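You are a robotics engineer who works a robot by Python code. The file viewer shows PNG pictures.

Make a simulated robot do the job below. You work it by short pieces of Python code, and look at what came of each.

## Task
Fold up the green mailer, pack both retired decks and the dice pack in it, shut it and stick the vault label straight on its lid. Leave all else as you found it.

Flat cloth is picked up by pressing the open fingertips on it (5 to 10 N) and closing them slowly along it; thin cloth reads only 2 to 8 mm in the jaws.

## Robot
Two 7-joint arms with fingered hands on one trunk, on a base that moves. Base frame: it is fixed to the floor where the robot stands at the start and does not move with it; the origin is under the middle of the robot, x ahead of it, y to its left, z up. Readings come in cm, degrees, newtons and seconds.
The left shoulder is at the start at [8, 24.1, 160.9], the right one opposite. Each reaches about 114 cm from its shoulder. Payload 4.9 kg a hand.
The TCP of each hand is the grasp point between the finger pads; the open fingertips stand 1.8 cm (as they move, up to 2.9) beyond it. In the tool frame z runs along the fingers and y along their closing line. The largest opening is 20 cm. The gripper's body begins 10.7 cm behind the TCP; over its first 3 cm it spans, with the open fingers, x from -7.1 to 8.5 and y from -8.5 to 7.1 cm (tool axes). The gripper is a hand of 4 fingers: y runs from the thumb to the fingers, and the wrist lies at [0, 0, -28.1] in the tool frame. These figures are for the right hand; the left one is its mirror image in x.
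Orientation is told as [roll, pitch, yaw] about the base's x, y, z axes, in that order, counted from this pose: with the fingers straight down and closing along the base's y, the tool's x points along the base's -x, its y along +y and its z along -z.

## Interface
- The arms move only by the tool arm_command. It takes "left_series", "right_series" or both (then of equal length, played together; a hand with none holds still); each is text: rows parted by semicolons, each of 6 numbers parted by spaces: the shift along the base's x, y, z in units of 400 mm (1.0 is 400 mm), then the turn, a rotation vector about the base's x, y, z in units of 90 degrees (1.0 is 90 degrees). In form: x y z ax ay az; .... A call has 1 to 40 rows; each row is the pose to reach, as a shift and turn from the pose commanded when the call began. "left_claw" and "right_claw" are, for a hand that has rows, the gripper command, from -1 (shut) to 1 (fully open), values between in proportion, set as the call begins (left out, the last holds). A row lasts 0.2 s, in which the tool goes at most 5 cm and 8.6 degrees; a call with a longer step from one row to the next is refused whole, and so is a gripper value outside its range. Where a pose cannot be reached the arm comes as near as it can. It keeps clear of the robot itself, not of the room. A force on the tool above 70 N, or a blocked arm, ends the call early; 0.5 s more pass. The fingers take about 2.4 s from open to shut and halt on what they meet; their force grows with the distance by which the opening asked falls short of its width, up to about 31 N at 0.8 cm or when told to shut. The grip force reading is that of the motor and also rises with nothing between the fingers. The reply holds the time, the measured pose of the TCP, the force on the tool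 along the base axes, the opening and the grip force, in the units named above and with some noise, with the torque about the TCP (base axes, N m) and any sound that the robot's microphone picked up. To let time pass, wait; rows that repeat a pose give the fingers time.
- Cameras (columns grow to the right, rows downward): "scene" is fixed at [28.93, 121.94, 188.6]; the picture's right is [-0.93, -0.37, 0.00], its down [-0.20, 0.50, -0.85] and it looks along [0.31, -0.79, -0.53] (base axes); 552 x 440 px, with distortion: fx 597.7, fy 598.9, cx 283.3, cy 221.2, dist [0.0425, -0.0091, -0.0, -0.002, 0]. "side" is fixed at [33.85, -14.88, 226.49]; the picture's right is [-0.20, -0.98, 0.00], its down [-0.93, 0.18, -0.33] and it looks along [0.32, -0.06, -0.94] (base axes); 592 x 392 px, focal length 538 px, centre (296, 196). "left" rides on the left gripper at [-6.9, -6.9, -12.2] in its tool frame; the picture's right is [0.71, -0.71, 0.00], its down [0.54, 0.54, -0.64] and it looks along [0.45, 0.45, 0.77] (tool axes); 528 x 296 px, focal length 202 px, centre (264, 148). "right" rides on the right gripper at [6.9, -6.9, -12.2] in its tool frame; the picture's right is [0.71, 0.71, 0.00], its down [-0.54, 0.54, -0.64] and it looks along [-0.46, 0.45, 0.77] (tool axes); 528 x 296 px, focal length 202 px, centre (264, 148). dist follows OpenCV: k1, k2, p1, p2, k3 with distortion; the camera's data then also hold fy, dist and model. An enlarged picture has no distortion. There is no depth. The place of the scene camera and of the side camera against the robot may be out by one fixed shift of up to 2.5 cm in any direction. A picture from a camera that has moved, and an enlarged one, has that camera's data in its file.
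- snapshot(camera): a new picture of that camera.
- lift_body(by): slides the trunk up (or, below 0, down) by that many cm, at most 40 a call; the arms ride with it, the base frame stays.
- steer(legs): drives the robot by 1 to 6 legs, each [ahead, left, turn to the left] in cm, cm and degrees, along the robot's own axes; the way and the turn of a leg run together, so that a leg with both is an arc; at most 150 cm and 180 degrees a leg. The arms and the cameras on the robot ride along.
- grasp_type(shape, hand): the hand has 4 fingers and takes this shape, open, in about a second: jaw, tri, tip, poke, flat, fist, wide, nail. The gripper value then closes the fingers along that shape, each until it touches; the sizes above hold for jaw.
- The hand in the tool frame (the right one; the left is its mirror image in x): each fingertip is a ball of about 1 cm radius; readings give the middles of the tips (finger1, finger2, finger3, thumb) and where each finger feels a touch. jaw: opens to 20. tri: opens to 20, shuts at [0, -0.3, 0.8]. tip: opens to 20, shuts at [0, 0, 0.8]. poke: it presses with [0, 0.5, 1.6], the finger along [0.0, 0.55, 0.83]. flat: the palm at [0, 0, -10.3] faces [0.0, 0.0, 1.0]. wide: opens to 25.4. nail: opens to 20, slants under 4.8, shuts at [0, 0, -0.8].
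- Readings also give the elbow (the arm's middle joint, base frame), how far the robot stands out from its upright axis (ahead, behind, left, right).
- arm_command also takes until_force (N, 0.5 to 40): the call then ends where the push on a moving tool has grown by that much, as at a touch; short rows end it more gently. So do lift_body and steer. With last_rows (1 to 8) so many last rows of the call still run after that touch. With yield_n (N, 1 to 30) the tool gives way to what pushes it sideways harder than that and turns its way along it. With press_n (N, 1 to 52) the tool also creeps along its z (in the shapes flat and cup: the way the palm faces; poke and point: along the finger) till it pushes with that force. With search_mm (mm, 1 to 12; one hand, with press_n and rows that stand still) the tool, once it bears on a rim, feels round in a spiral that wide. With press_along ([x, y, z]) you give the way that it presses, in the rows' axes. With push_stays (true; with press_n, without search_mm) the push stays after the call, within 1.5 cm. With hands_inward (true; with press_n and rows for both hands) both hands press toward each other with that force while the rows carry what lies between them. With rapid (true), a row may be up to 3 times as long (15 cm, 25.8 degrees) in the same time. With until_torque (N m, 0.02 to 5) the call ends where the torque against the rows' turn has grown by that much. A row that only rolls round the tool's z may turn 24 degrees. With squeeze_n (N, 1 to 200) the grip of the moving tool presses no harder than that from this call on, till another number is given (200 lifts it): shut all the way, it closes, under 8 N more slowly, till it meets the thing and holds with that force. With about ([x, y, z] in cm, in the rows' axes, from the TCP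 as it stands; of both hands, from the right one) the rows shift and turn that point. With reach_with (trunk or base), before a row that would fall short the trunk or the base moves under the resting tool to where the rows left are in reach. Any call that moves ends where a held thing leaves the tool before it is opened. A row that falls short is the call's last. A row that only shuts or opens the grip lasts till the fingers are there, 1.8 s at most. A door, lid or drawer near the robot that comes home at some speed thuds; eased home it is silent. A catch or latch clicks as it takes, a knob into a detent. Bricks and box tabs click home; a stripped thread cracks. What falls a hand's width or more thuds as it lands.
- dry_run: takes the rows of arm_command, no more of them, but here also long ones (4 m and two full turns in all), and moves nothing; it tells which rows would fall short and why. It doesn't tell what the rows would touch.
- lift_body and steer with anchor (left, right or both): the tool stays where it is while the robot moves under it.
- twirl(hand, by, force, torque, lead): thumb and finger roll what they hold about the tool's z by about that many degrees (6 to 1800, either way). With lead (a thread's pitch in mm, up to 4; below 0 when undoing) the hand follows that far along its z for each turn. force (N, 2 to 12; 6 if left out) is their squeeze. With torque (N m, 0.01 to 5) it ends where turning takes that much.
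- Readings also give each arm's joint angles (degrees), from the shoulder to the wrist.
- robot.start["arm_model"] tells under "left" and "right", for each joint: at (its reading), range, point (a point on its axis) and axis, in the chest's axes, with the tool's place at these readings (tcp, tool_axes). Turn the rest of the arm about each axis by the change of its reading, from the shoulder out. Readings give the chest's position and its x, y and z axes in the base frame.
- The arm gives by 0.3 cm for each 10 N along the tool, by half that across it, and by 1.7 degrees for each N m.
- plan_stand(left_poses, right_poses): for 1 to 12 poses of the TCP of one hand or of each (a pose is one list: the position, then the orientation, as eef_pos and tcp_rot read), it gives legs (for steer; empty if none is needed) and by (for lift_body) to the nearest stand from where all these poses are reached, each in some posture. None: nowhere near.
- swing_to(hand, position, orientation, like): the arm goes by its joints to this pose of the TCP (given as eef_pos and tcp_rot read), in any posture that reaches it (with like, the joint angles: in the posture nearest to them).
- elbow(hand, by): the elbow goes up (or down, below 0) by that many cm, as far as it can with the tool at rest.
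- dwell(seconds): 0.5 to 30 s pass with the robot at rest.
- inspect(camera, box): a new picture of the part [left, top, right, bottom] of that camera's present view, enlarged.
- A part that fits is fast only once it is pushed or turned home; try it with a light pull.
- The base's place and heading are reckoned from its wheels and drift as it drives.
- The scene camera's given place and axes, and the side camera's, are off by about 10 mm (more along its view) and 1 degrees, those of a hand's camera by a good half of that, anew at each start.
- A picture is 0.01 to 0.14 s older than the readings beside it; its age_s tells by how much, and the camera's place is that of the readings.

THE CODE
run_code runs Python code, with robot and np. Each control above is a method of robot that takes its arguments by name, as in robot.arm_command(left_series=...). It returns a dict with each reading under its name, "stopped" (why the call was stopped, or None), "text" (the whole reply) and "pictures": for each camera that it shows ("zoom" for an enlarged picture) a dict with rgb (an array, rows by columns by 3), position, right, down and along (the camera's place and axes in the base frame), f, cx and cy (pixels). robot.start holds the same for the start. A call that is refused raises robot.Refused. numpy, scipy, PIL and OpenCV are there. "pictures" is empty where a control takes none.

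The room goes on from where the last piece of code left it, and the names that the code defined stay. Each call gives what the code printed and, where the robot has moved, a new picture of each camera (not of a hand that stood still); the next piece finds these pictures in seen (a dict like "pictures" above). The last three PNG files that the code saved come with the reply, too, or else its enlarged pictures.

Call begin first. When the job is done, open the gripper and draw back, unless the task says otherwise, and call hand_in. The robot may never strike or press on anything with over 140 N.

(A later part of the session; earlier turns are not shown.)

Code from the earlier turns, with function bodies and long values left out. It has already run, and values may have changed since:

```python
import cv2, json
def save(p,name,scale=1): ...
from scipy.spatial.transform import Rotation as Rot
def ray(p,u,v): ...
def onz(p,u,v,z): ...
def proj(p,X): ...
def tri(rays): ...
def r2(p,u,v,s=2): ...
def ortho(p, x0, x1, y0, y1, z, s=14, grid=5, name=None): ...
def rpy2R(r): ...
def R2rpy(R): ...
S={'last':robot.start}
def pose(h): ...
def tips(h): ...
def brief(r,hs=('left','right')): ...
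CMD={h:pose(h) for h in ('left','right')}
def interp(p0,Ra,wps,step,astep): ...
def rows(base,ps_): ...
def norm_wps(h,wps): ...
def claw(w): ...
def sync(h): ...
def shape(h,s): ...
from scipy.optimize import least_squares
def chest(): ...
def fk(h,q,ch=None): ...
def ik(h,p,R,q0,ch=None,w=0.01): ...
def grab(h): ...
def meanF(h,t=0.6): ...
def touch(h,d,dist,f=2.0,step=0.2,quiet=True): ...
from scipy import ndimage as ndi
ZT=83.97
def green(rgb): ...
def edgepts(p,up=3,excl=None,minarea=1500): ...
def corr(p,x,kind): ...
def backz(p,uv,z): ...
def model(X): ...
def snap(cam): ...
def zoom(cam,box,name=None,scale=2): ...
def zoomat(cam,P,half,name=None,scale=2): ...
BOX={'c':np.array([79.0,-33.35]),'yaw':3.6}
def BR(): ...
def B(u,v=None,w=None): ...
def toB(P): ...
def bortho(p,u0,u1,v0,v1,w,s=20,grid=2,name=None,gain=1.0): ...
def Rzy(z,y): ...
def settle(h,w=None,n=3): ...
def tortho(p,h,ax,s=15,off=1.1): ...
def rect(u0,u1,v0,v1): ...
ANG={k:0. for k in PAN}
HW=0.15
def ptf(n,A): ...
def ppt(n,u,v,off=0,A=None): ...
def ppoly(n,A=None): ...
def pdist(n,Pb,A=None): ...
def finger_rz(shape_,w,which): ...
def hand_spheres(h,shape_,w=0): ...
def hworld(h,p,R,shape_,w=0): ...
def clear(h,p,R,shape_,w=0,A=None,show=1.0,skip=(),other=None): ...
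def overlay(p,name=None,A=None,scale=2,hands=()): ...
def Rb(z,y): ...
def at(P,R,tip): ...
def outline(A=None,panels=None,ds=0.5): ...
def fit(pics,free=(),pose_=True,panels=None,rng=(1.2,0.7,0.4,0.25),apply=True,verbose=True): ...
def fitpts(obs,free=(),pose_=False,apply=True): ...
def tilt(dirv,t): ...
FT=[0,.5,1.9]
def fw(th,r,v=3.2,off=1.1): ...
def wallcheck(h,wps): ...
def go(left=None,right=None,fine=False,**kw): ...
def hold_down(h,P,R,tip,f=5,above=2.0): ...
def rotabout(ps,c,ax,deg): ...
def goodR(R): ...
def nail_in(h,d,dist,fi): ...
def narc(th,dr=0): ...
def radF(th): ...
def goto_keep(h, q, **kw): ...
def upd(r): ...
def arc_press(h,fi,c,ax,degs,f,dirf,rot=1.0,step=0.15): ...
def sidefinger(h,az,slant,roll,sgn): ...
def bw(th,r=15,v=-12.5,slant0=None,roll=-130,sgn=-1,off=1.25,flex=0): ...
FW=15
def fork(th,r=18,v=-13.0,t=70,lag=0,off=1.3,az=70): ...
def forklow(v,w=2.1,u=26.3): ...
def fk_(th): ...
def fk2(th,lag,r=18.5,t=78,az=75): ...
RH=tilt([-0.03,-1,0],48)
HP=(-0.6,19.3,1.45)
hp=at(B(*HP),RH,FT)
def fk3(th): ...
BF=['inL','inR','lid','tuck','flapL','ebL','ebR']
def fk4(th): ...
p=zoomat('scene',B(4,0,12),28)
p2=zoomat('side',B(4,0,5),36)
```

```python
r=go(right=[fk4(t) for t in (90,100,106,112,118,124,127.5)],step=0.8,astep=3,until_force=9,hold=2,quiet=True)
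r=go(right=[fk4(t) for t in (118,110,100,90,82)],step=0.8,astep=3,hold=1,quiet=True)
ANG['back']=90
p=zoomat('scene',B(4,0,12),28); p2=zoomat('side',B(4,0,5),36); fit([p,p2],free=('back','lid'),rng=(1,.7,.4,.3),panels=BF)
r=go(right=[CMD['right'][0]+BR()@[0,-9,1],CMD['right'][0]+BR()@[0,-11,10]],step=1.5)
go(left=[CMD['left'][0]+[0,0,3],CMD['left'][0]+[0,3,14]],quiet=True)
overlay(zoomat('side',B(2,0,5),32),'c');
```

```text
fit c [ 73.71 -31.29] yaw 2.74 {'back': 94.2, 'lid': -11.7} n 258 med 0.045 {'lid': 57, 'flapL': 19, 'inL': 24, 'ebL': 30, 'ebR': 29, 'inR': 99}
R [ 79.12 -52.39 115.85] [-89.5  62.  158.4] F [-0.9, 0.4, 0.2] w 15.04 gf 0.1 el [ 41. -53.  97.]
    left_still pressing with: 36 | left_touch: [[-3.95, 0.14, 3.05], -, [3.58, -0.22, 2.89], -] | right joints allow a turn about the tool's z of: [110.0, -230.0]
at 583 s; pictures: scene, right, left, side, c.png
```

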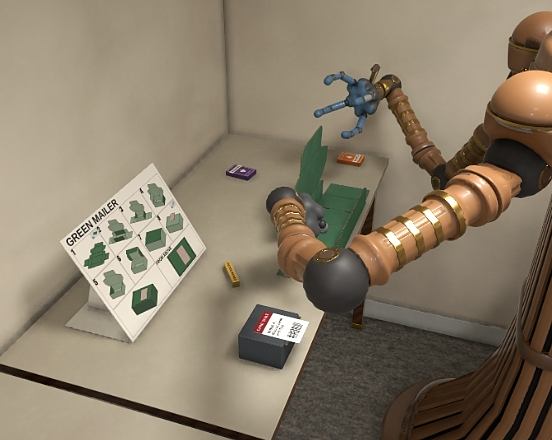

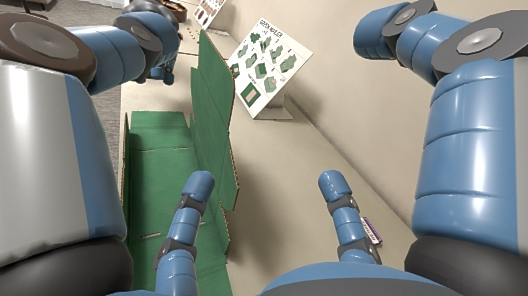

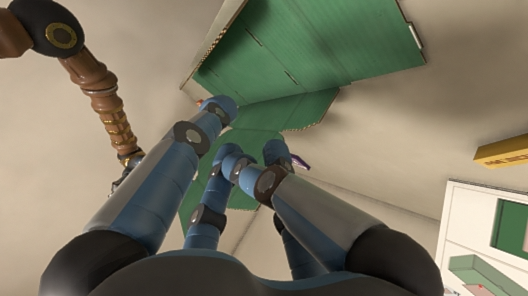

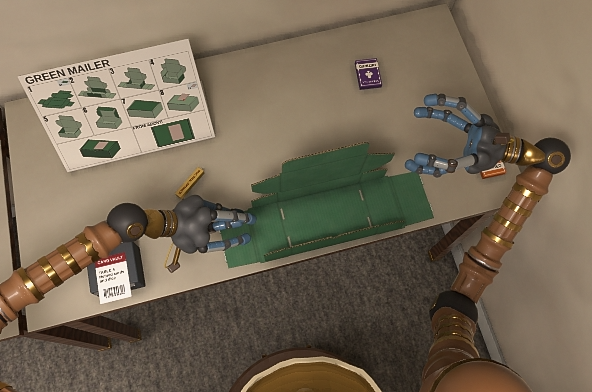

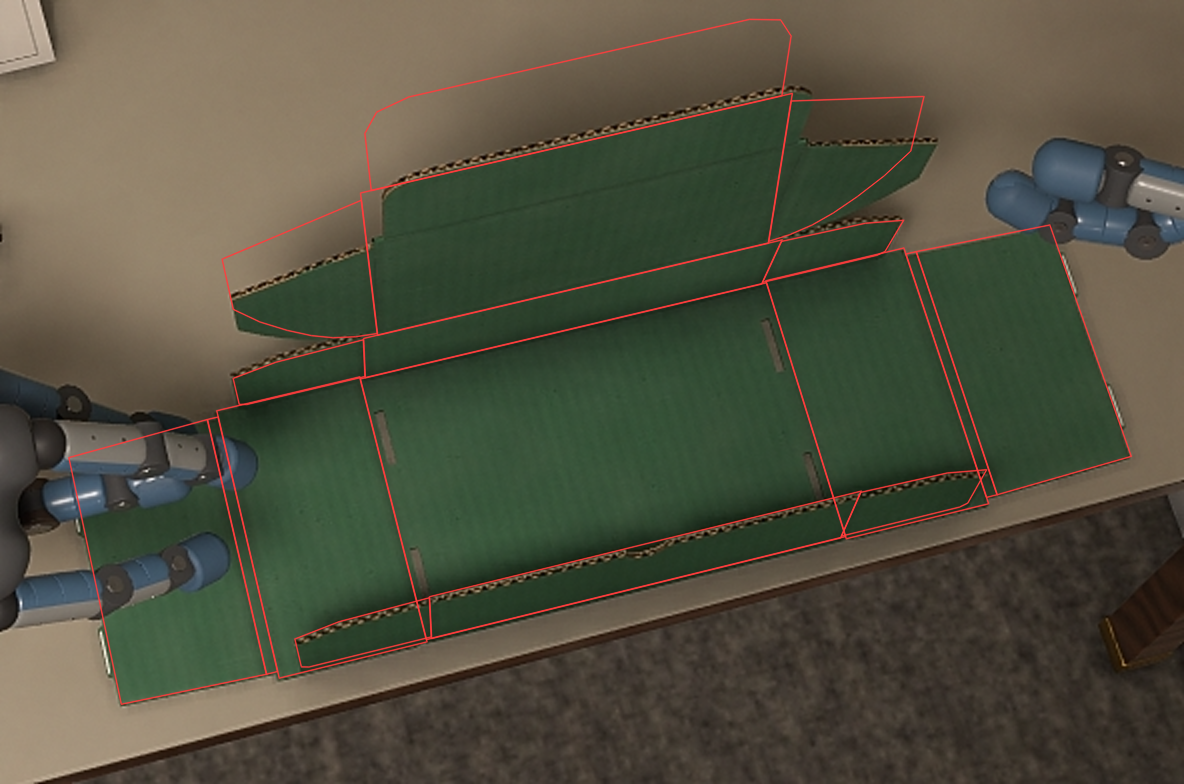

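```python
import inspect as _i
def fit(pics,free=(),pose_=True,panels=None,rng=(1.2,0.7,0.4,0.25),apply=True,verbose=True,lim=20):
    OL=outline(panels=panels); nm=np.array([o[0] for o in OL]); U=np.array([o[1] for o in OL]); Tn=np.array([o[2] for o in OL]); Nn=np.array([o[3] for o in OL])
    x=np.r_[BOX['c'],BOX['yaw'],[ANG[k] for k in free]]; x0=x.copy(); sel={n:nm==n for n in set(nm)}
    def world(x,UU,p):
        A={**ANG,**dict(zip(free,x[3:]))}; P=np.zeros((len(UU),3)); Rz=Rot.from_euler('z',x[2],degrees=True).as_matrix(); o=np.r_[x[:2],ZT]; cb=(p['position']-o)@Rz
        for n,i in sel.items():
            R,t=ptf(n,A); Q=np.c_[UU[i],np.full(i.sum(),HW)]@R.T+t; P[i]=Q+R[:,2]*0.13*np.tanh(((cb-Q[0])@R[:,2])/3)
        return P@Rz.T+o
    G=[green(cv2.GaussianBlur(p['rgb'],(0,0),0.7)) for p in pics]
    for rg in rng:
        grp=[]
        for p,(gr,gb) in zip(pics,G):
            W0=world(x,U,p); dep=(W0-p['position'])@p['along']; a=proj(p,W0); t=proj(p,world(x,U+Tn*.1,p))-a; t/=np.linalg.norm(t,axis=1)[:,None]+1e-9
            n=np.c_[t[:,1],-t[:,0]]; n*=np.sign(((proj(p,world(x,U+Nn*.1,p))-a)*n).sum(1))[:,None]
            sc=p['f']/np.maximum(dep,1); ss=np.linspace(-1,1,41)
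            Q=a[:,None]+n[:,None]*(ss[None]*(rg*sc+2.5)[:,None])[...,None]; H,W=gr.shape
            ins=(dep>2)&(Q[...,0].min(1)>0)&(Q[...,1].min(1)>0)&(Q[...,0].max(1)<W-1)&(Q[...,1].max(1)<H-1)
            g=ndi.map_coordinates(gr,[Q[...,1],Q[...,0]],order=1); b=ndi.map_coordinates(gb,[Q[...,1],Q[...,0]],order=1); obs=[]
            for i in np.where(ins)[0]:
                if b[i].min()<-0.03: continue
                m=g[i]>0.075; tr=np.where(m[:-1]&~m[1:])[0]
                if len(tr)!=1 or not m[0]: continue
                k=tr[0]; f_=(g[i,k]-0.075)/(g[i,k]-g[i,k+1]); obs.append((i,Q[i,k]+(Q[i,k+1]-Q[i,k])*f_,n[i],sc[i]))
            if obs: grp.append((p,)+tuple(np.array([o[j] for o in obs]) for j in range(4)))
        if not grp: print('no edges'); return
        def f(x): return np.r_[np.concatenate([((proj(p,world(x,U,p)[i])-q)*n).sum(1)/sc for p,i,q,n,sc in grp]),(x-x0)[:3]*(0.02 if pose_ else 50),(x-x0)[3:]*0.002]
        bd=np.r_[5,5,15,[lim]*len(free)]
        s=least_squares(f,x,loss='cauchy',f_scale=0.08 if rg<0.5 else 0.3,bounds=(x0-bd,x0+bd)); x=s.x
    res=s.fun[:-len(x)]; idx=np.concatenate([g[1] for g in grp])
    if verbose: print('fit c',x[:2],'yaw %.2f'%x[2],{k:round(float(v),1) for k,v in zip(free,x[3:])},'n',len(res),'med %.3f'%np.median(abs(res)),{str(n):int((nm[idx]==n).sum()) for n in set(nm[idx])})
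    if apply: BOX['c']=x[:2].copy();BOX['yaw']=float(x[2]); ANG.update({k:float(v) for k,v in zip(free,x[3:])})
p=zoomat('side',B(2,0,5),32)
fitpts([(p,'ebL',(14.1,18.8),(233,374)),(p,'ebR',(14.1,-18.8),(903,217)),(p,'flapL',(27.7,18),(232,298)),(p,'flapR',(27.7,-18),(936,141))],free=('back','lid'))
p2=zoomat('scene',B(4,0,12),28)
fit([p,p2],free=('back','lid','front'),rng=(.6,.4,.3),panels=BF+['front','efL','efR','flapR']); overlay(p,'a');
```

```text
fit c [ 73.71 -31.29] yaw 2.74 {'back': 92.6, 'lid': 2.4} res [-0.06  0.04 -0.05 -0.01 -0.01  0.17  0.09 -0.21]
fit c [ 73.68 -31.19] yaw 2.69 {'back': 92.9, 'lid': 0.0, 'front': 90.3} n 790 med 0.055 {'lid': 22, 'tuck': 125, 'flapR': 79, 'flapL': 49, 'inL': 32, 'efR': 65, 'ebL': 25, 'ebR': 43, 'efL': 44, 'front': 195, 'inR': 111}
at 583 s; pictures: a.png
```

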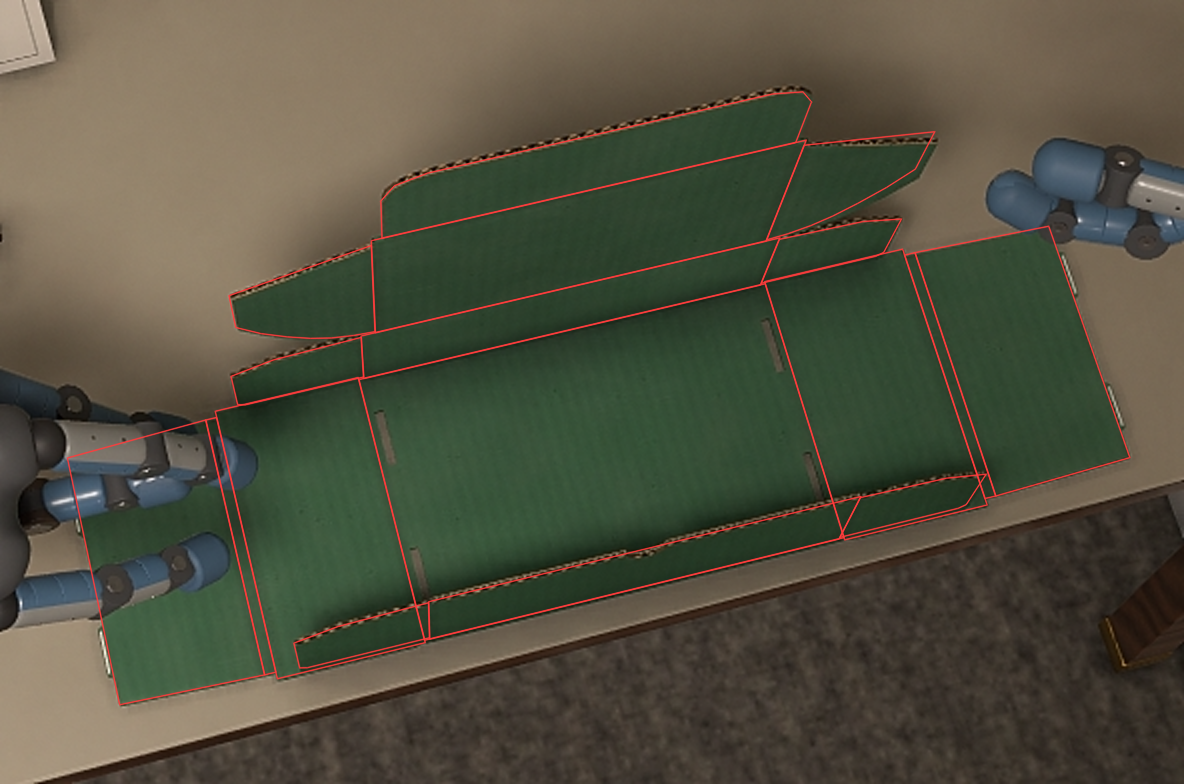

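```python
ANG['flapR']=3
def sf(h,az,lean,sgn):
    """splayed finger on tool side sgn*x points to azimuth az (box frame); lean>0 lifts the rest of the hand"""
    a=np.radians(az); d=np.array([np.cos(a),np.sin(a),0]); s,c=np.sin(np.radians(lean)),np.cos(np.radians(lean)); zz=np.array([0,0,1.])
    x=sgn*(d*c-zz*s); z=-d*s-zz*c
    return BR()@np.c_[x,np.cross(z,x),z]
def earpose(h,name,th,sgn,r=5.6,w=4.2,off=1.2,lean=6):
    s=1 if name[2]=='L' else -1; fb=1 if name[1]=='b' else -1
    P=ppt(name,fb*(7.7+w),s*(11.6+r),-off,{name:th})
    d=np.interp(th,[0,40,90],[-8*fb,0,18]) if fb>0 else np.interp(th,[0,60],[12,8])
    return at(B(P),sf(h,-s*90+s*d,lean,sgn),[sgn*14.5,0,-1.25])
RH=tilt([0,-1,0],30); HP=(0,1.5,1.45); hp=at(B(*HP),RH,FT); print(clear('left',*hp,'flat',skip=('floor',),show=2))
for sgn in (1,-1):
  for name in ('ebR','efR'):
    for th in (-15,30,70,100,122):
        q=earpose('right',name,th,sgn); print(sgn,name,th,[c for c in clear('right',*q,'tip',2,A={name:max(th,0)},show=1.5,other=('left',*hp,'flat'))],np.round(R2rpy(q[1])),np.round(ik('right',*q,[60,60,-85,90,65,-90,-80 if sgn>0 else 80])[0]))
```

```text
[(-0.5, 'lid', 'palm'), (-0.2, 'flapL', 'palm'), (-0.1, 'lid', 'f2.0'), (0.3, 'table', 'f0.tip'), (0.4, 'efL', 'cam'), (0.5, 'back', 'f2.0'), (0.9, 'front', 'f0.0'), (1.4, 'flapL', 'f2.0'), (2.0, 'front', 'cam')]
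1 ebR -15 [(1.4, 'ebR', 'f0.2')] [  0.  -6. -79.] [  58.   53.  -70.   85.   44. -103.    3.]
1 ebR 30 [(-0.1, 'ebR', 'f0.tip')] [  0.  -6. -85.] [  65.   46.  -69.   95.   39. -110.    7.]
1 ebR 70 [(-0.1, 'ebR', 'f0.tip')] [  0.  -6. -98.] [  73.   43.  -75.  106.   40. -114.   23.]
1 ebR 100 [(-0.0, 'ebR', 'f0.tip')] [   0.   -6. -105.] [  76.   45.  -82.  111.   43. -114.   38.]
1 ebR 122 [(-0.1, 'ebR', 'f0.tip')] [   0.   -6. -105.] [  74.   45.  -83.  112.   44. -114.   41.]
1 efR -15 [(1.4, 'efR', 'f0.tip')] [  0.  -6. -99.] [  97.   45.  -92.  123.   44. -114.   26.]
1 efR 30 [(-0.1, 'efR', 'f0.tip')] [  0.  -6. -97.] [  89.   44.  -85.  116.   42. -114.   22.]
1 efR 70 [(-0.1, 'efR', 'f0.tip')] [  0.  -6. -95.] [  82.   44.  -82.  113.   42. -114.   23.]
1 efR 100 [(-0.1, 'efR', 'f0.tip')] [  0.  -6. -95.] [  79.   44.  -83.  114.   43. -114.   27.]
1 efR 122 [(-0.1, 'efR', 'f0.tip')] [  0.  -6. -95.] [  78.   45.  -85.  116.   44. -114.   31.]
-1 ebR -15 [(1.4, 'ebR', 'f2.2')] [  0.   6. 101.] [  49.   42.  -48.   85.   26. -112.  171.]
-1 ebR 30 [(-0.1, 'ebR', 'f2.tip')] [ 0.  6. 95.] [  54.   34.  -46.   95.   21. -114.  171.]
-1 ebR 70 [(-0.1, 'ebR', 'f2.tip')] [-0.  6. 82.] [ -26.   34.   63.  106.  -39. -114.  135.]
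-1 ebR 100 [(-0.0, 'ebR', 'f2.tip')] [-0.  6. 75.] [ -35.   35.   72.  111.  -43. -114.  140.]
-1 ebR 122 [(-0.1, 'ebR', 'f2.tip')] [-0.  6. 75.] [ -39.   36.   73.  112.  -44. -114.  142.]
-1 efR -15 [(1.4, 'efR', 'f2.tip')] [ 0.  6. 81.] [ 106.   -6.  -74.  129.  -14. -114.  149.]
-1 efR 30 [(-0.1, 'efR', 'f2.tip')] [-0.  6. 83.] [ -31.   34.   77.  116.  -42. -114.  122.]
-1 efR 70 [(-0.1, 'efR', 'f2.tip')] [-0.  6. 85.] [ -32.   34.   73.  113.  -42. -114.  126.]
-1 efR 100 [(-0.1, 'efR', 'f2.tip')] [-0.  6. 85.] [ -36.   35.   74.  114.  -43. -114.  128.]
-1 efR 122 [(-0.1, 'efR', 'f2.tip')] [-0.  6. 85.] [ -40.   35.   76.  116.  -44. -114.  129.]
at 583 s; pictures: none, as the robot has not moved
```

```python
def best_hold(h,vs,ts,dus,us=(-1,-.5,0,.5),A=None,skip=('floor',),sv=-1):
    out=[]
    for v in vs:
        for t in ts:
            for du in dus:
                for u in us:
                    q=at(B(u,v,1.45),tilt([du,sv,0],t),FT); c=[x for x in clear(h,*q,'flat',A=A,skip=skip,show=4) if x[1]!='table']
                    out.append((c[0][0] if c else 4,v,t,du,u))
    return sorted(out,reverse=True)
bh=best_hold('left',(1,4),(20,28,36),(0,0.15,0.3)); print(bh[:4])
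_,v,t,du,u=bh[0]; RH=tilt([du,-1,0],t); HP=(u,v,1.45); hp=at(B(*HP),RH,FT)
r=upd(robot.lift_body(by=10)); sync('left');sync('right')
shape('right','tip'); settle('right',2)
q=earpose('right','ebR',-18,1)
r=go(right=[([82,-60,112],rpy2R([-20,0,-110])),(q[0]+[0,0,8],q[1])],step=2.5,fine=True); print(r['right_joint angles'])
go(left=[(hp[0]+[0,0,12],RH)],quiet=True)
hold_down('left',B(*HP),RH,FT,f=25,above=6)
go(right=[q],step=1,fine=True,quiet=True)
r=go(right=[earpose('right','ebR',t,1) for t in range(-6,123,16)],step=0.5,astep=2,until_force=7,hold=2); print(BR().T@meanF('right',1))
overlay(zoomat('side',B(3,-11,4),14),'a',A={'ebR':120})
r=go(right=[earpose('right','ebR',t,1) for t in (108,95,80,65)],step=0.7,astep=2,hold=1,quiet=True)
overlay(zoomat('side',B(3,-11,4),14),'b',A={'ebR':90});
```

```text
[(0.6, 4, 20, 0.3, 0.5), (0.6, 1, 20, 0.3, 0.5), (0.4, 4, 28, 0.3, 0.5), (0.4, 4, 28, 0.15, 0)]
R [ 87.6  -61.54  96.41] [  0.   -5.6 -79.4] F [0.5, 0.1, -0.8] w 1.95 gf 0.0 el [ 48. -73. 131.]
    right joints allow a turn about the tool's z of: [200.0, -190.0]
[60.9, 72.0, -96.3, 84.8, 66.4, -83.9, 16.2]
L [ 73.57 -26.42  86.9 ] [  20.4   -0.3 -160.3] F [-4.7, 3.7, 24.5] w 0.0 gf 0.1 el [ 65.  21. 131.]
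    left_mean force: [-3.5, 3.9, 19.99] | left_still pressing with: 25 | left_touch: [[-3.42, 0.12, 2.95], -, [2.98, -0.08, 2.8], -] | right_mean force: [-0.03, -0.03, -0.04] | left joints allow a turn about the tool's z of: [230.0, -190.0]
R [ 81.26 -62.58  88.73] [  0.3  -5.7 -88.3] F [4.6, -1.7, -0.6] w 1.95 gf 0.0 el [ 43. -74. 126.]
    left_still pressing with: 25 | left_touch: [[-3.48, 0.02, 2.94], -, [3.68, -0.21, 2.82], -] | right_touch: [[15.56, -0.71, -1.12], -, -, -] | right joints allow a turn about the tool's z of: [180.0, -200.0] | stopped in row 17 (right hand): the force on the tool changed by as much as was asked; the commanded pose now lies on the row's line, as far along as the tool got
   STOPPED: stopped in row 17 (right hand): the force on the tool changed by as much as was asked; the commanded pose now lies on the row's line, as far along as the tool got
[ 3.86 -3.45  1.11]
at 621 s; pictures: scene, right, left, side, a.png, b.png
```

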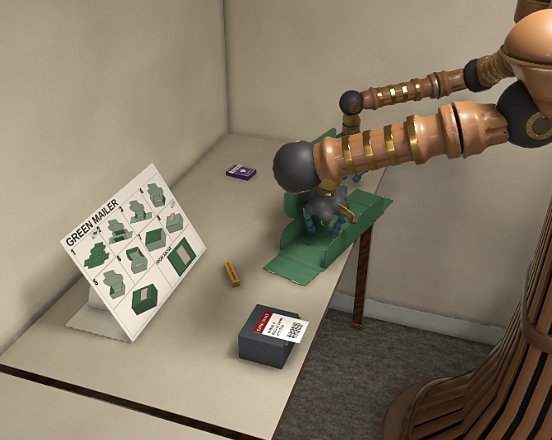

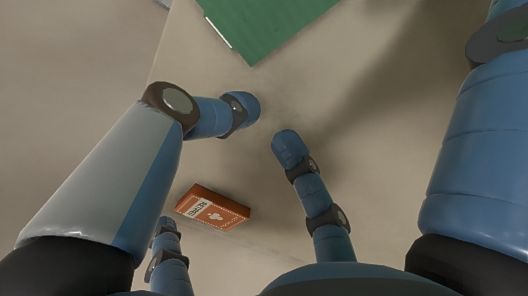

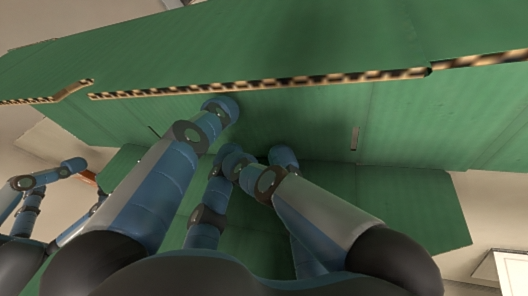

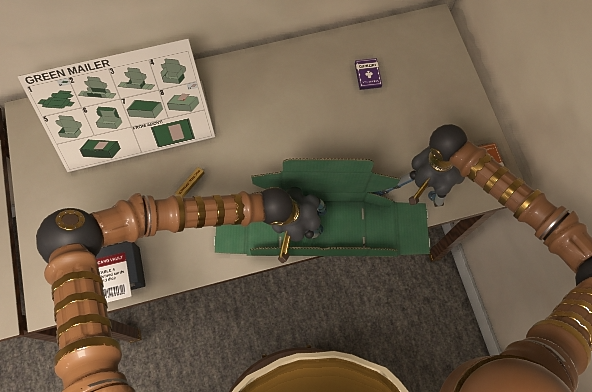

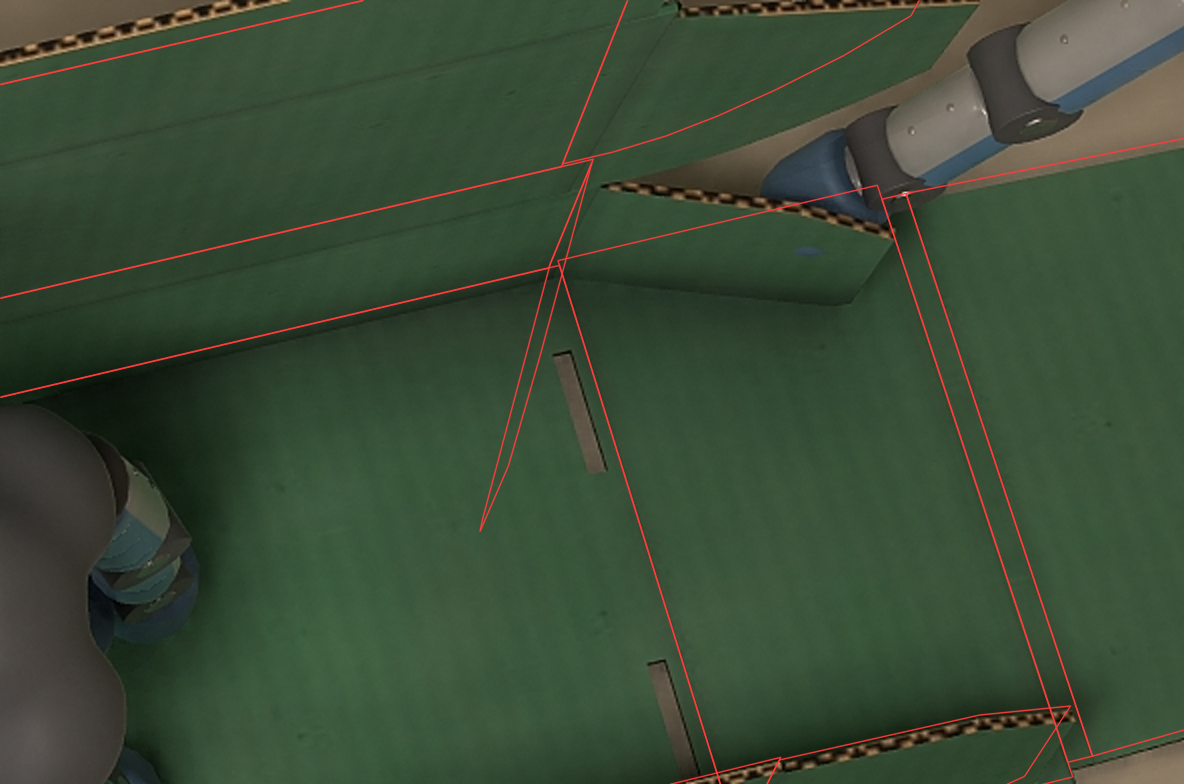

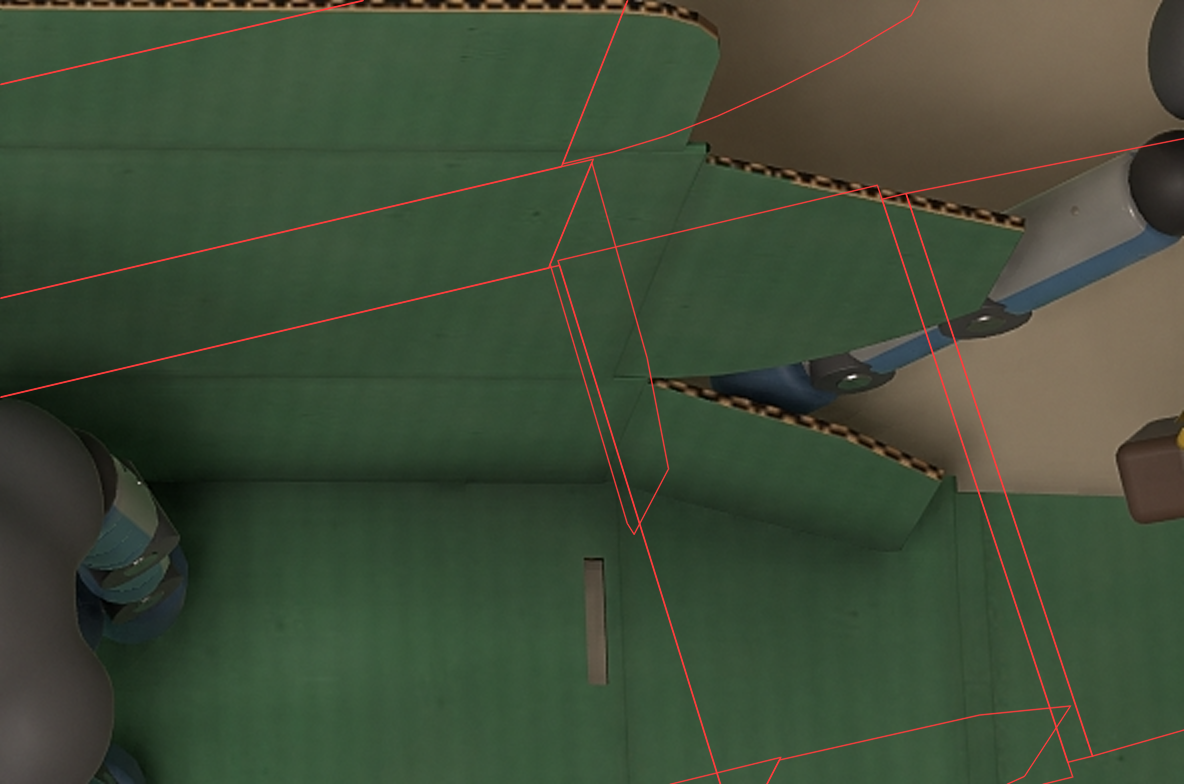

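```python
print(S['last']['right_ft_force'],S['last'].get('right_touch'))
sync('right'); r=go(right=[CMD['right'][0]+[2.5,-1,0],CMD['right'][0]+[4,-7,2]],step=0.7)
piv=B(0.5,4,0)[:2]; a=np.radians(-15); Q=np.array([[np.cos(a),-np.sin(a)],[np.sin(a),np.cos(a)]]); BOX['c']=piv+Q@(BOX['c']-piv); BOX['yaw']-=15
p=zoomat('side',B(2,0,5),34); p2=zoomat('scene',B(4,0,10),28)
fit([p,p2],rng=(2,1.2,.6),panels=['inL','inR']); fit([p,p2],free=('back','lid','front','ebR'),rng=(1,.6,.4,.3),panels=BF+['front','efL','efR','flapR']); overlay(p,'a'); overlay(zoomat('side',B(3,-11,4),14),'b');
```

```text
[0.1, -0.9, -0.2] None
R [ 79.67 -67.45  90.15] [ -0.4  -6.3 -94.8] F [0.8, -0.4, 0.3] w 1.95 gf 0.1 el [ 41. -75. 127.]
    left_still pressing with: 25 | left_touch: [[-3.86, 0.02, 2.93], -, [3.67, -0.24, 2.91], -] | right joints allow a turn about the tool's z of: [180.0, -200.0]
fit c [ 71.22 -29.56] yaw -11.77 {} n 159 med 0.059 {'inR': 116, 'inL': 43}
fit c [ 71.19 -29.61] yaw -11.72 {'back': 90.4, 'lid': -0.8, 'front': 89.4, 'ebR': 15.8} n 740 med 0.046 {'lid': 18, 'tuck': 96, 'flapR': 37, 'flapL': 64, 'inL': 43, 'efR': 64, 'ebR': 28, 'ebL': 25, 'efL': 74, 'front': 176, 'inR': 115}
at 625 s; pictures: scene, right, side, a.png, b.png
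```

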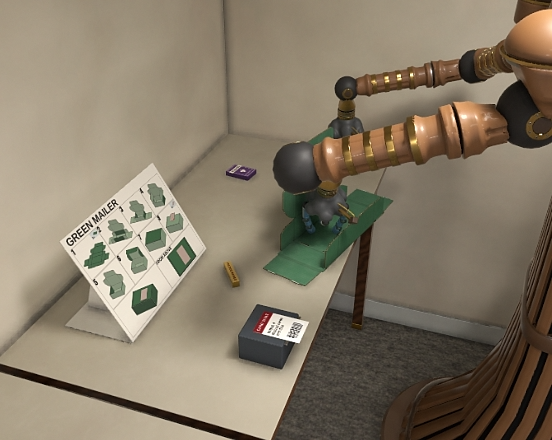

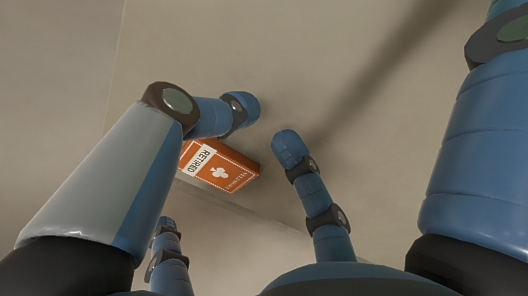

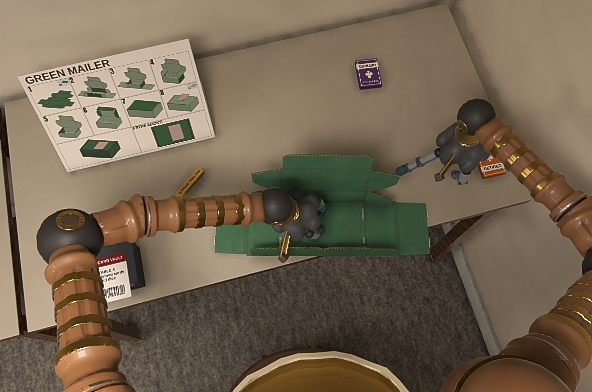

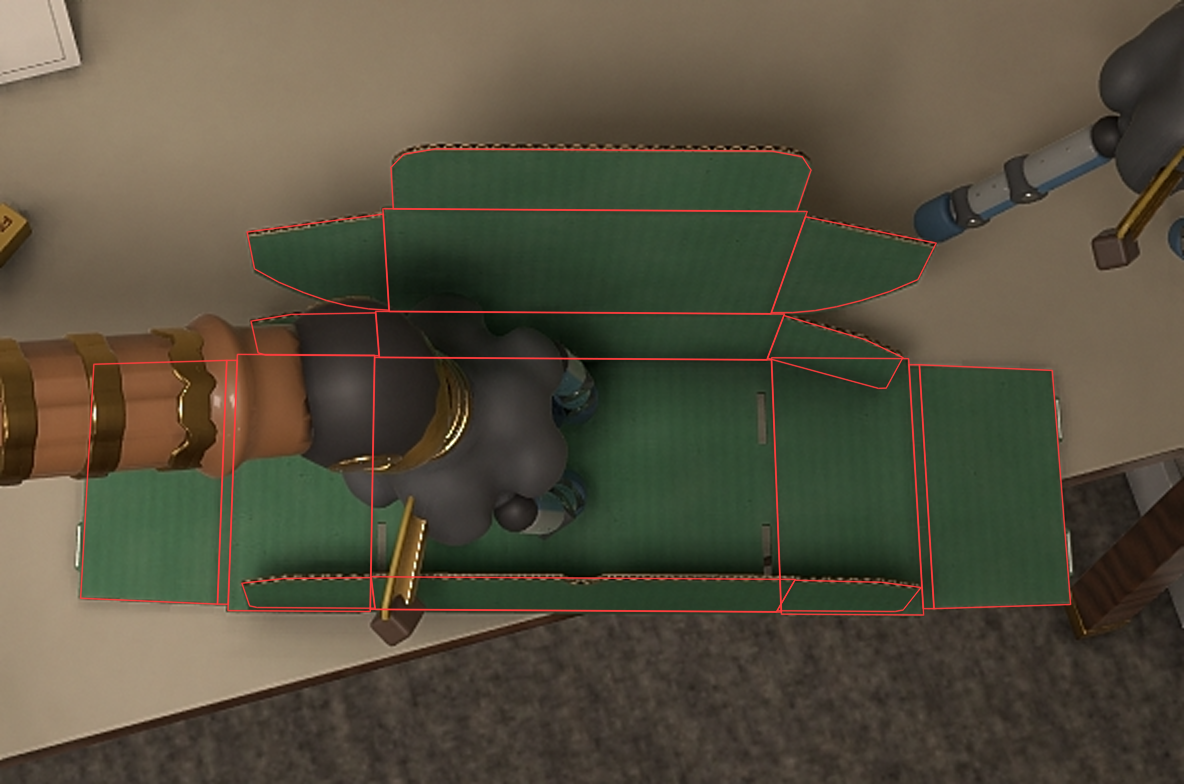

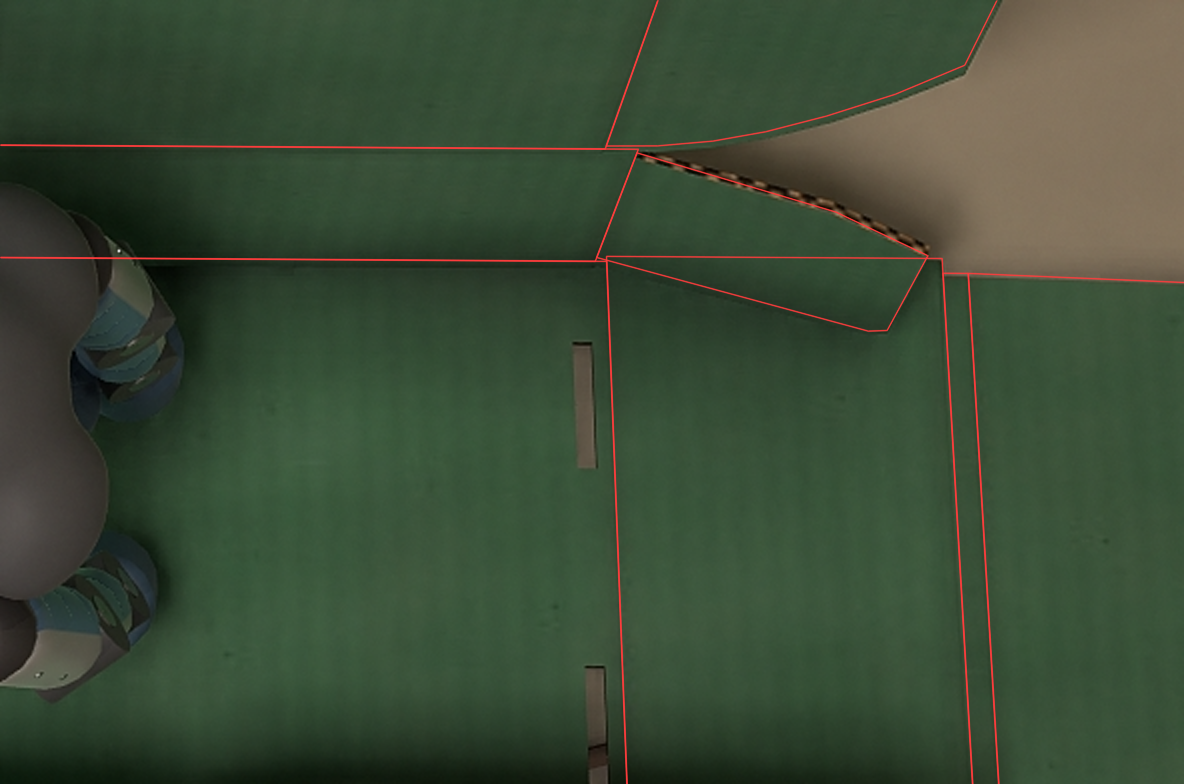

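```python
go(right=[CMD['right'][0]+[0,0,16]],quiet=True)
sync('left')
go(left=[CMD['left'][0]+[0,0,2],CMD['left'][0]+BR()@[-1.5,0,10],CMD['left'][0]+BR()@[-6,0,15]],quiet=True,step=1.5)
def grab_front(h,v=0,w=5.0,sq=20,ydir=(1,-1,0)):
    R=tilt(ydir,0); u=ppt('front',-7.7-w,v)[0]
    go(**{h:[(B(u-1,v,17),R)]},quiet=True,fine=True)
    if S['last'][h+'_shape']!='jaw':
        go(**{h:[B(u-5,v,17)]},quiet=True); shape(h,'jaw')
    settle(h,5)
    go(**{h:[B(u,v,12)]},quiet=True,fine=True)
    r=go(**{h:[B(u,v,w+0.8)]},step=1.0,until_force=5,quiet=True); assert not r.get('stopped')
    r=go(**{h:[(None,None)],h[0]+'w':0},squeeze_n=sq,hold=4); return r
def carry(h,c,yaw,lift=0.3,step=0.7):
    p,R=CMD[h]; pb=toB(p); Rbx=BR().T@R; BOX['c']=np.array(c,float); BOX['yaw']=yaw
    return go(**{h:[p+[0,0,lift],(B(pb)+[0,0,lift],BR()@Rbx),B(pb)]},step=step,astep=1.5,until_force=10,hold=1)
grab_front('left')
carry('left',[77,-28.5],3.0)
settle('left',5); go(left=[CMD['left'][0]+[0,0,12]],quiet=True)
ALLP=BF+['front','efL','efR','flapR']
p=zoomat('side',B(2,0,5),34); p2=zoomat('scene',B(4,0,10),28)
fit([p,p2],rng=(2,1.2,.6),panels=['inL','inR']); fit([p,p2],free=('back','lid','front','ebR'),rng=(1,.6,.4,.3),panels=ALLP); overlay(p,'a');
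```

```text
L [ 63.65 -28.14  89.91] [   0.     0.1 -147. ] F [0.5, -0.3, -0.5] w 0.55 gf 20.2 el [ 67.  10. 134.]
    left_mean force: [0.14, 0.1, 0.13] | left_touch: [[-0.66, 0.23, 0.65], [-0.13, 0.76, 0.67], [0.67, -0.11, 0.76], [0.14, -0.63, 0.68]] | right_mean force: [0.09, 0.0, -0.1] | left joints allow a turn about the tool's z of: [220.0, -170.0]
L [ 69.3  -28.97  89.92] [   0.3    0.  -132.1] F [0.4, -0.9, -0.2] w 0.49 gf 20.1 el [ 67.  10. 133.]
    left_touch: [[-0.6, 0.21, 0.8], [-0.1, 0.75, 0.81], [0.62, -0.06, 0.82], [0.14, -0.44, 0.73]] | left joints allow a turn about the tool's z of: [220.0, -160.0]
fit c [ 76.86 -28.66] yaw 1.01 {} n 165 med 0.069 {'inR': 96, 'inL': 69}
fit c [ 76.92 -28.66] yaw 1.01 {'back': 88.5, 'lid': -0.9, 'front': 89.7, 'ebR': 15.1} n 744 med 0.054 {'lid': 14, 'tuck': 109, 'flapR': 83, 'inL': 69, 'flapL': 39, 'efR': 57, 'ebL': 31, 'ebR': 35, 'efL': 64, 'front': 145, 'inR': 98}
at 654 s; pictures: scene, right, left, side, a.png
```

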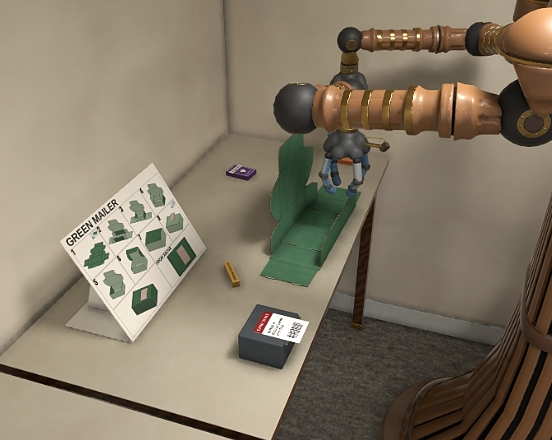

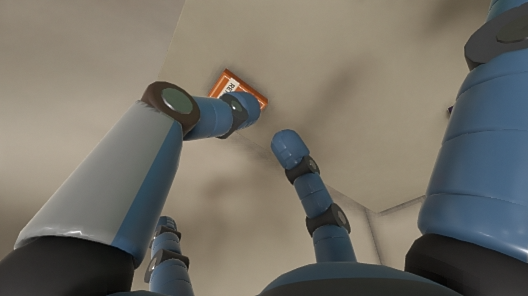

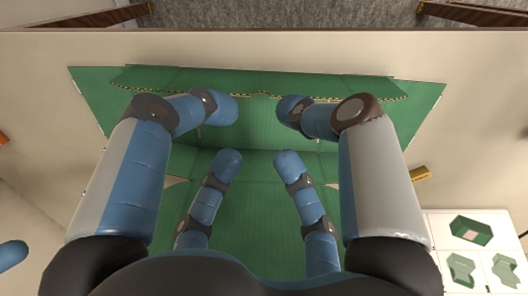

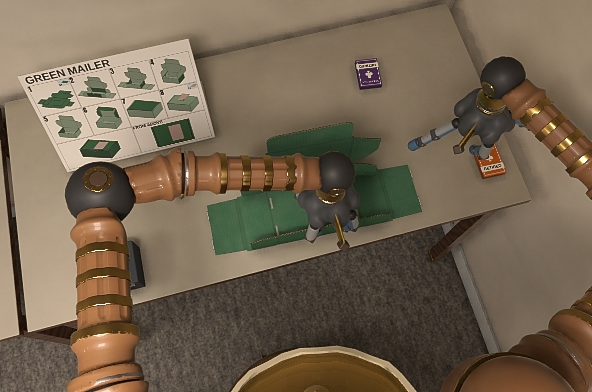

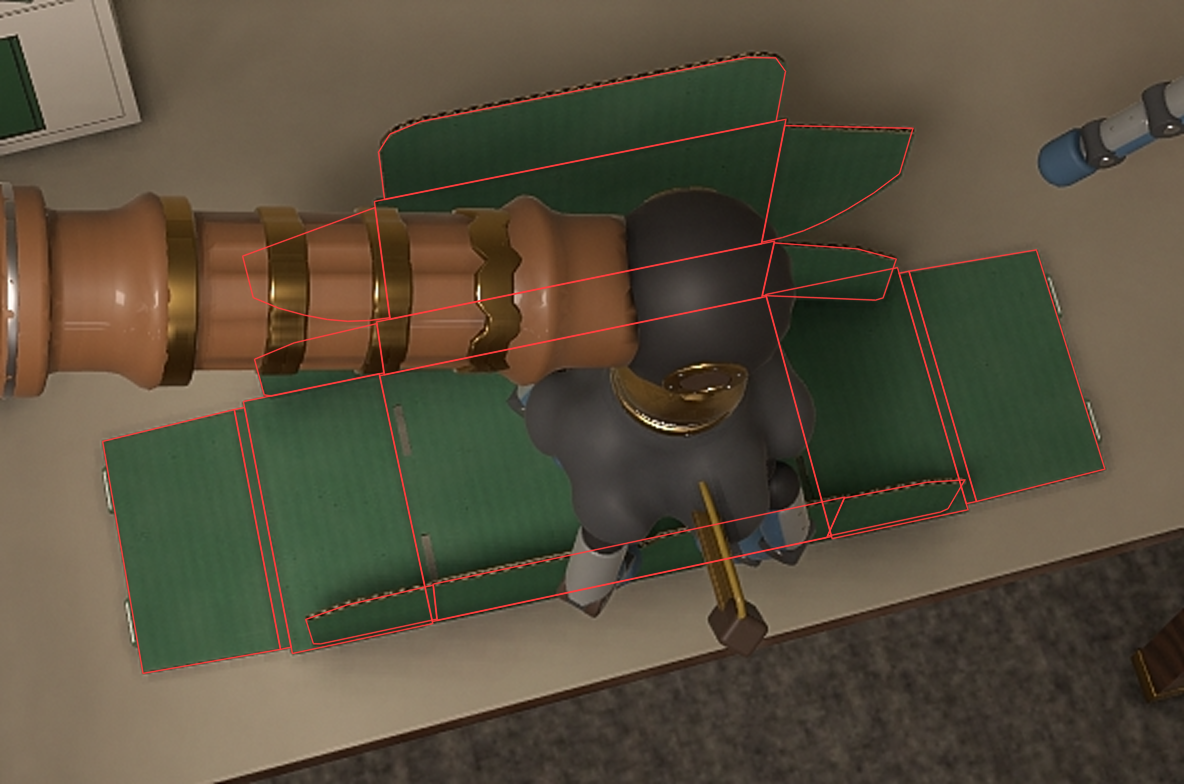

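```python
def clamp_front(h,v,f=15,ydir=(1,-1,0)):
    grab_front(h,v=v,sq=30,ydir=ydir)
    return go(**{h:[(None,None)]},hold=6,press_n=f,press_along=[0,0,-1],push_stays=True)
clamp_front('left',4)
def earpose(h,name,th,sgn,r=5.9,off=1.2,lean=12):
    s=1 if name[2]=='L' else -1; fb=1 if name[1]=='b' else -1; w=np.interp(th,[10,60],[1.8,2.6])
    P=ppt(name,fb*(7.7+w),s*(11.6+r),-off,{name:th})
    d=np.interp(th,[0,40,90],[-8*fb,0,18]) if fb>0 else np.interp(th,[0,60],[12,8])
    return at(B(P),sf(h,-s*90+s*d,lean,sgn),[sgn*14.5,0,-1.25])
def fold_ear(h,name,ths,sgn,lim=4.5):
    for t in ths:
        r=go(**{h:[earpose(h,name,t,sgn)]},step=0.4,astep=2,until_force=lim,quiet=True)
        F=BR().T@meanF(h,0.6); print(t,F,S['last'].get(h+'_touch'))
        if r.get('stopped') or np.linalg.norm(F)>lim: return False
    return True
for th in (0,30,70,100,122): print(th,clear('right',*earpose('right','ebR',th,1),'tip',2,A={'ebR':max(th,15)},show=1.2,other=('left',*pose('left'),'jaw',1)))
q=earpose('right','ebR',-3,1)
go(right=[(q[0]+BR()@[2,-6,9],q[1]),q[0]+BR()@[1,-2,2]],fine=True,quiet=True); go(right=[q],step=0.7,fine=True,quiet=True); print(toB(tips('right')))
ok=fold_ear('right','ebR',[10,20,30,40,52,65],1)
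overlay(zoomat('side',B(3,-11,4),14),'a',A={'ebR':62});
```

```text
L [ 69.1  -24.64  89.76] [   0.     0.1 -133.8] F [0.0, 0.2, 0.2] w 0.51 gf 29.9 el [ 67.  14. 134.]
    left_mean force: [0.26, 0.02, 0.22] | left_touch: [[-0.54, 0.13, 0.73], [-0.09, 0.6, 0.78], [0.57, -0.06, 0.79], [0.21, -0.61, 0.68]] | right_mean force: [-0.08, 0.0, -0.09] | left joints allow a turn about the tool's z of: [220.0, -160.0]
L [ 69.24 -24.56  89.71] [   0.1    0.1 -133.8] F [0.5, 1.0, 15.0] w 0.52 gf 30.4 el [ 67.  14. 133.]
    left_mean force: [-0.15, 1.52, 12.86] | left_still pressing with: 15 | left_touch: [[-0.57, 0.15, 0.71], [-0.1, 0.55, 0.66], [0.59, -0.03, 0.8], [0.19, -0.63, 0.65]] | right_mean force: [-0.04, 0.08, -0.13] | left joints allow a turn about the tool's z of: [220.0, -160.0]
0 [(0.8, 'sideR', 'f0.tip'), (0.8, 'table', 'f0.tip')]
30 [(-0.1, 'ebR', 'f0.tip'), (0.9, 'sideR', 'f0.tip'), (1.2, 'table', 'f0.tip')]
70 [(-0.0, 'ebR', 'f0.tip')]
100 [(-0.1, 'ebR', 'f0.tip')]
122 [(-0.0, 'ebR', 'f0.tip')]
[[  9.21 -17.23   2.11]
 [ 13.17 -31.54   2.98]
 [ 13.23 -45.59   8.  ]
 [  9.29 -32.19   2.9 ]]
10 [ 0.13 -0.17  0.04] None
20 [ 0.41 -0.03 -0.21] None
30 [ 0.76 -0.31 -0.3 ] [[15.61, -0.55, -1.14], None, None, None]
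40 [ 1.09 -0.38  0.41] [[16.37, -0.63, -1.89], None, None, None]
52 [ 0.32 -1.11  0.01] [[16.41, -0.61, -1.98], None, None, None]
65 [ 0.17 -0.61 -0.32] [[16.44, -0.61, -1.89], None, None, None]
at 686 s; pictures: scene, right, left, side, a.png
```

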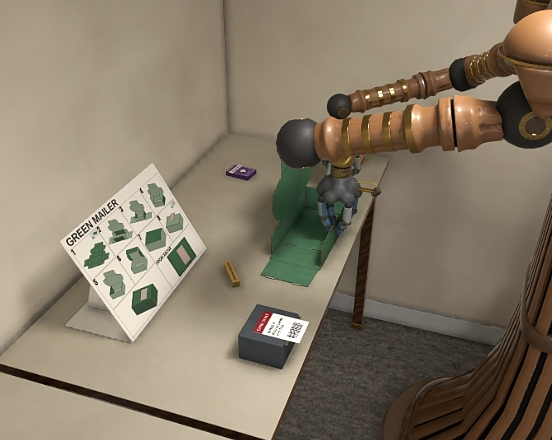

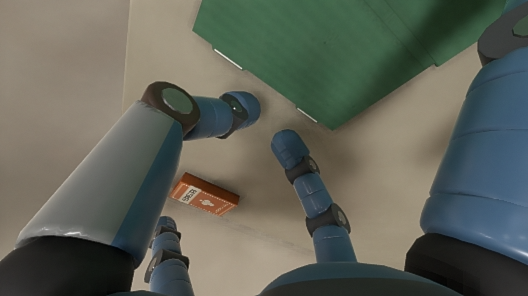

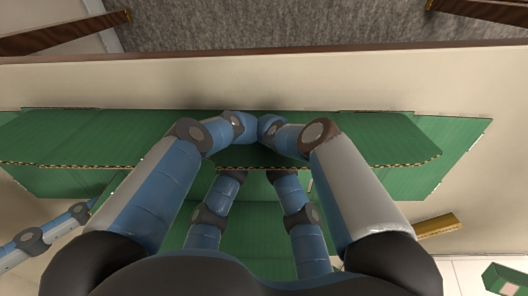

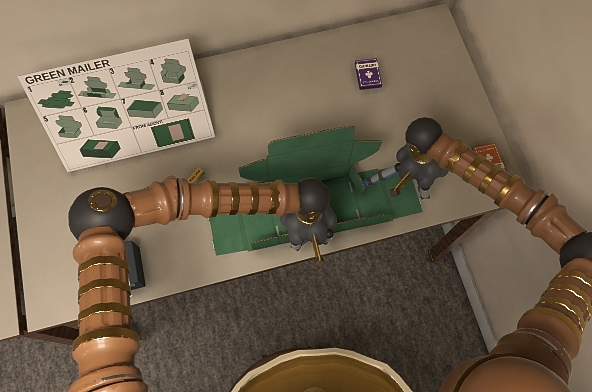

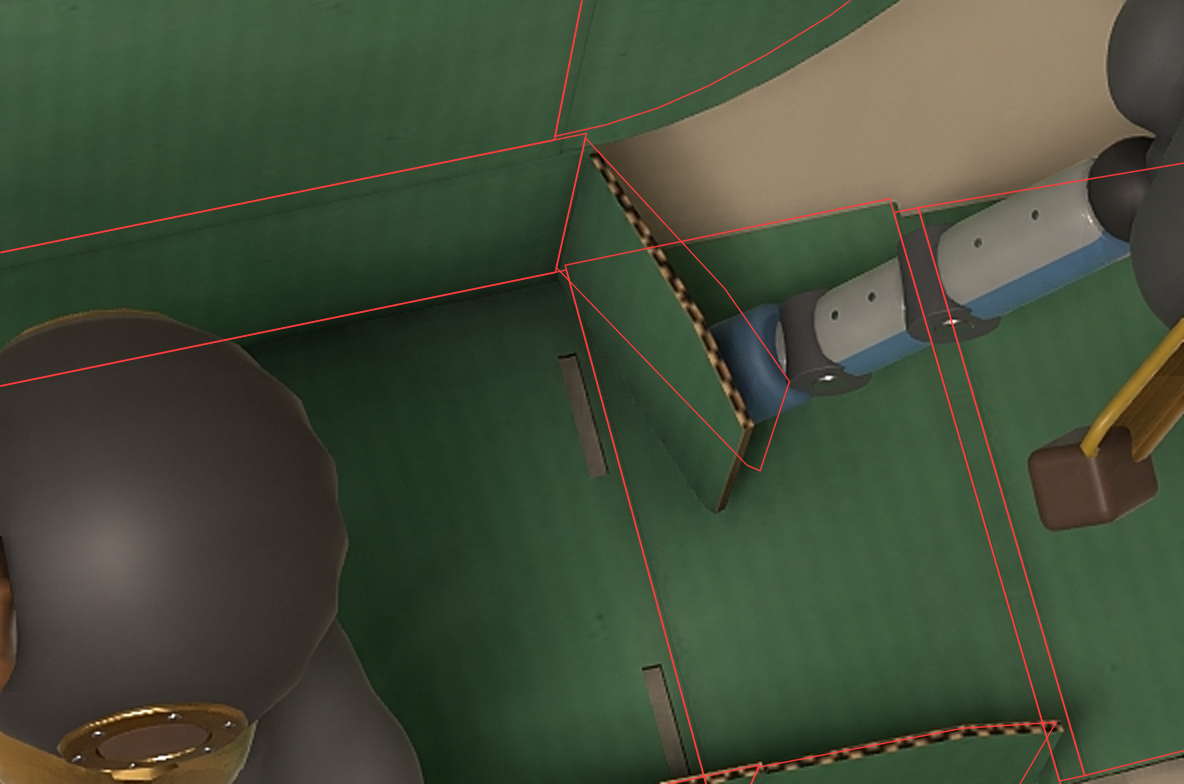

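```python
print(S['last']['right_fingertips'])
_ep=earpose
def earpose(h,name,th,sgn): return _ep(h,name,th,sgn,r=np.interp(th,[20,70],[5.9,5.4]),off=np.interp(th,[10,50],[1.2,1.9]))
ok=fold_ear('right','ebR',[82,94,106,119],1)
p=zoomat('side',B(3,-11,4),14); overlay(p,'a',A={'ebR':120})
if ok: go(right=[earpose('right','ebR',t,1) for t in (105,90,75)],step=0.7,astep=2,hold=1,quiet=True)
p=zoomat('side',B(3,-11,4),14); overlay(p,'b',A={'ebR':90});
```

```text
[[15.25, -0.14, -2.05], [0.06, 1.91, 0.82], [-14.59, 0.01, -1.27], [-0.02, -2.02, 0.93]]
82 [ 0.08 -0.92  0.2 ] [[16.46, -0.61, -1.93], None, None, None]
94 [ 0.08 -0.67  0.27] [[16.4, -0.58, -2.06], None, None, None]
106 [-0.15 -0.99  0.15] [[16.35, -0.65, -1.99], None, None, None]
119 [-0.31 -0.85 -0.31] [[16.38, 0.58, -1.98], None, None, None]
at 697 s; pictures: scene, right, side, a.png, b.png
```

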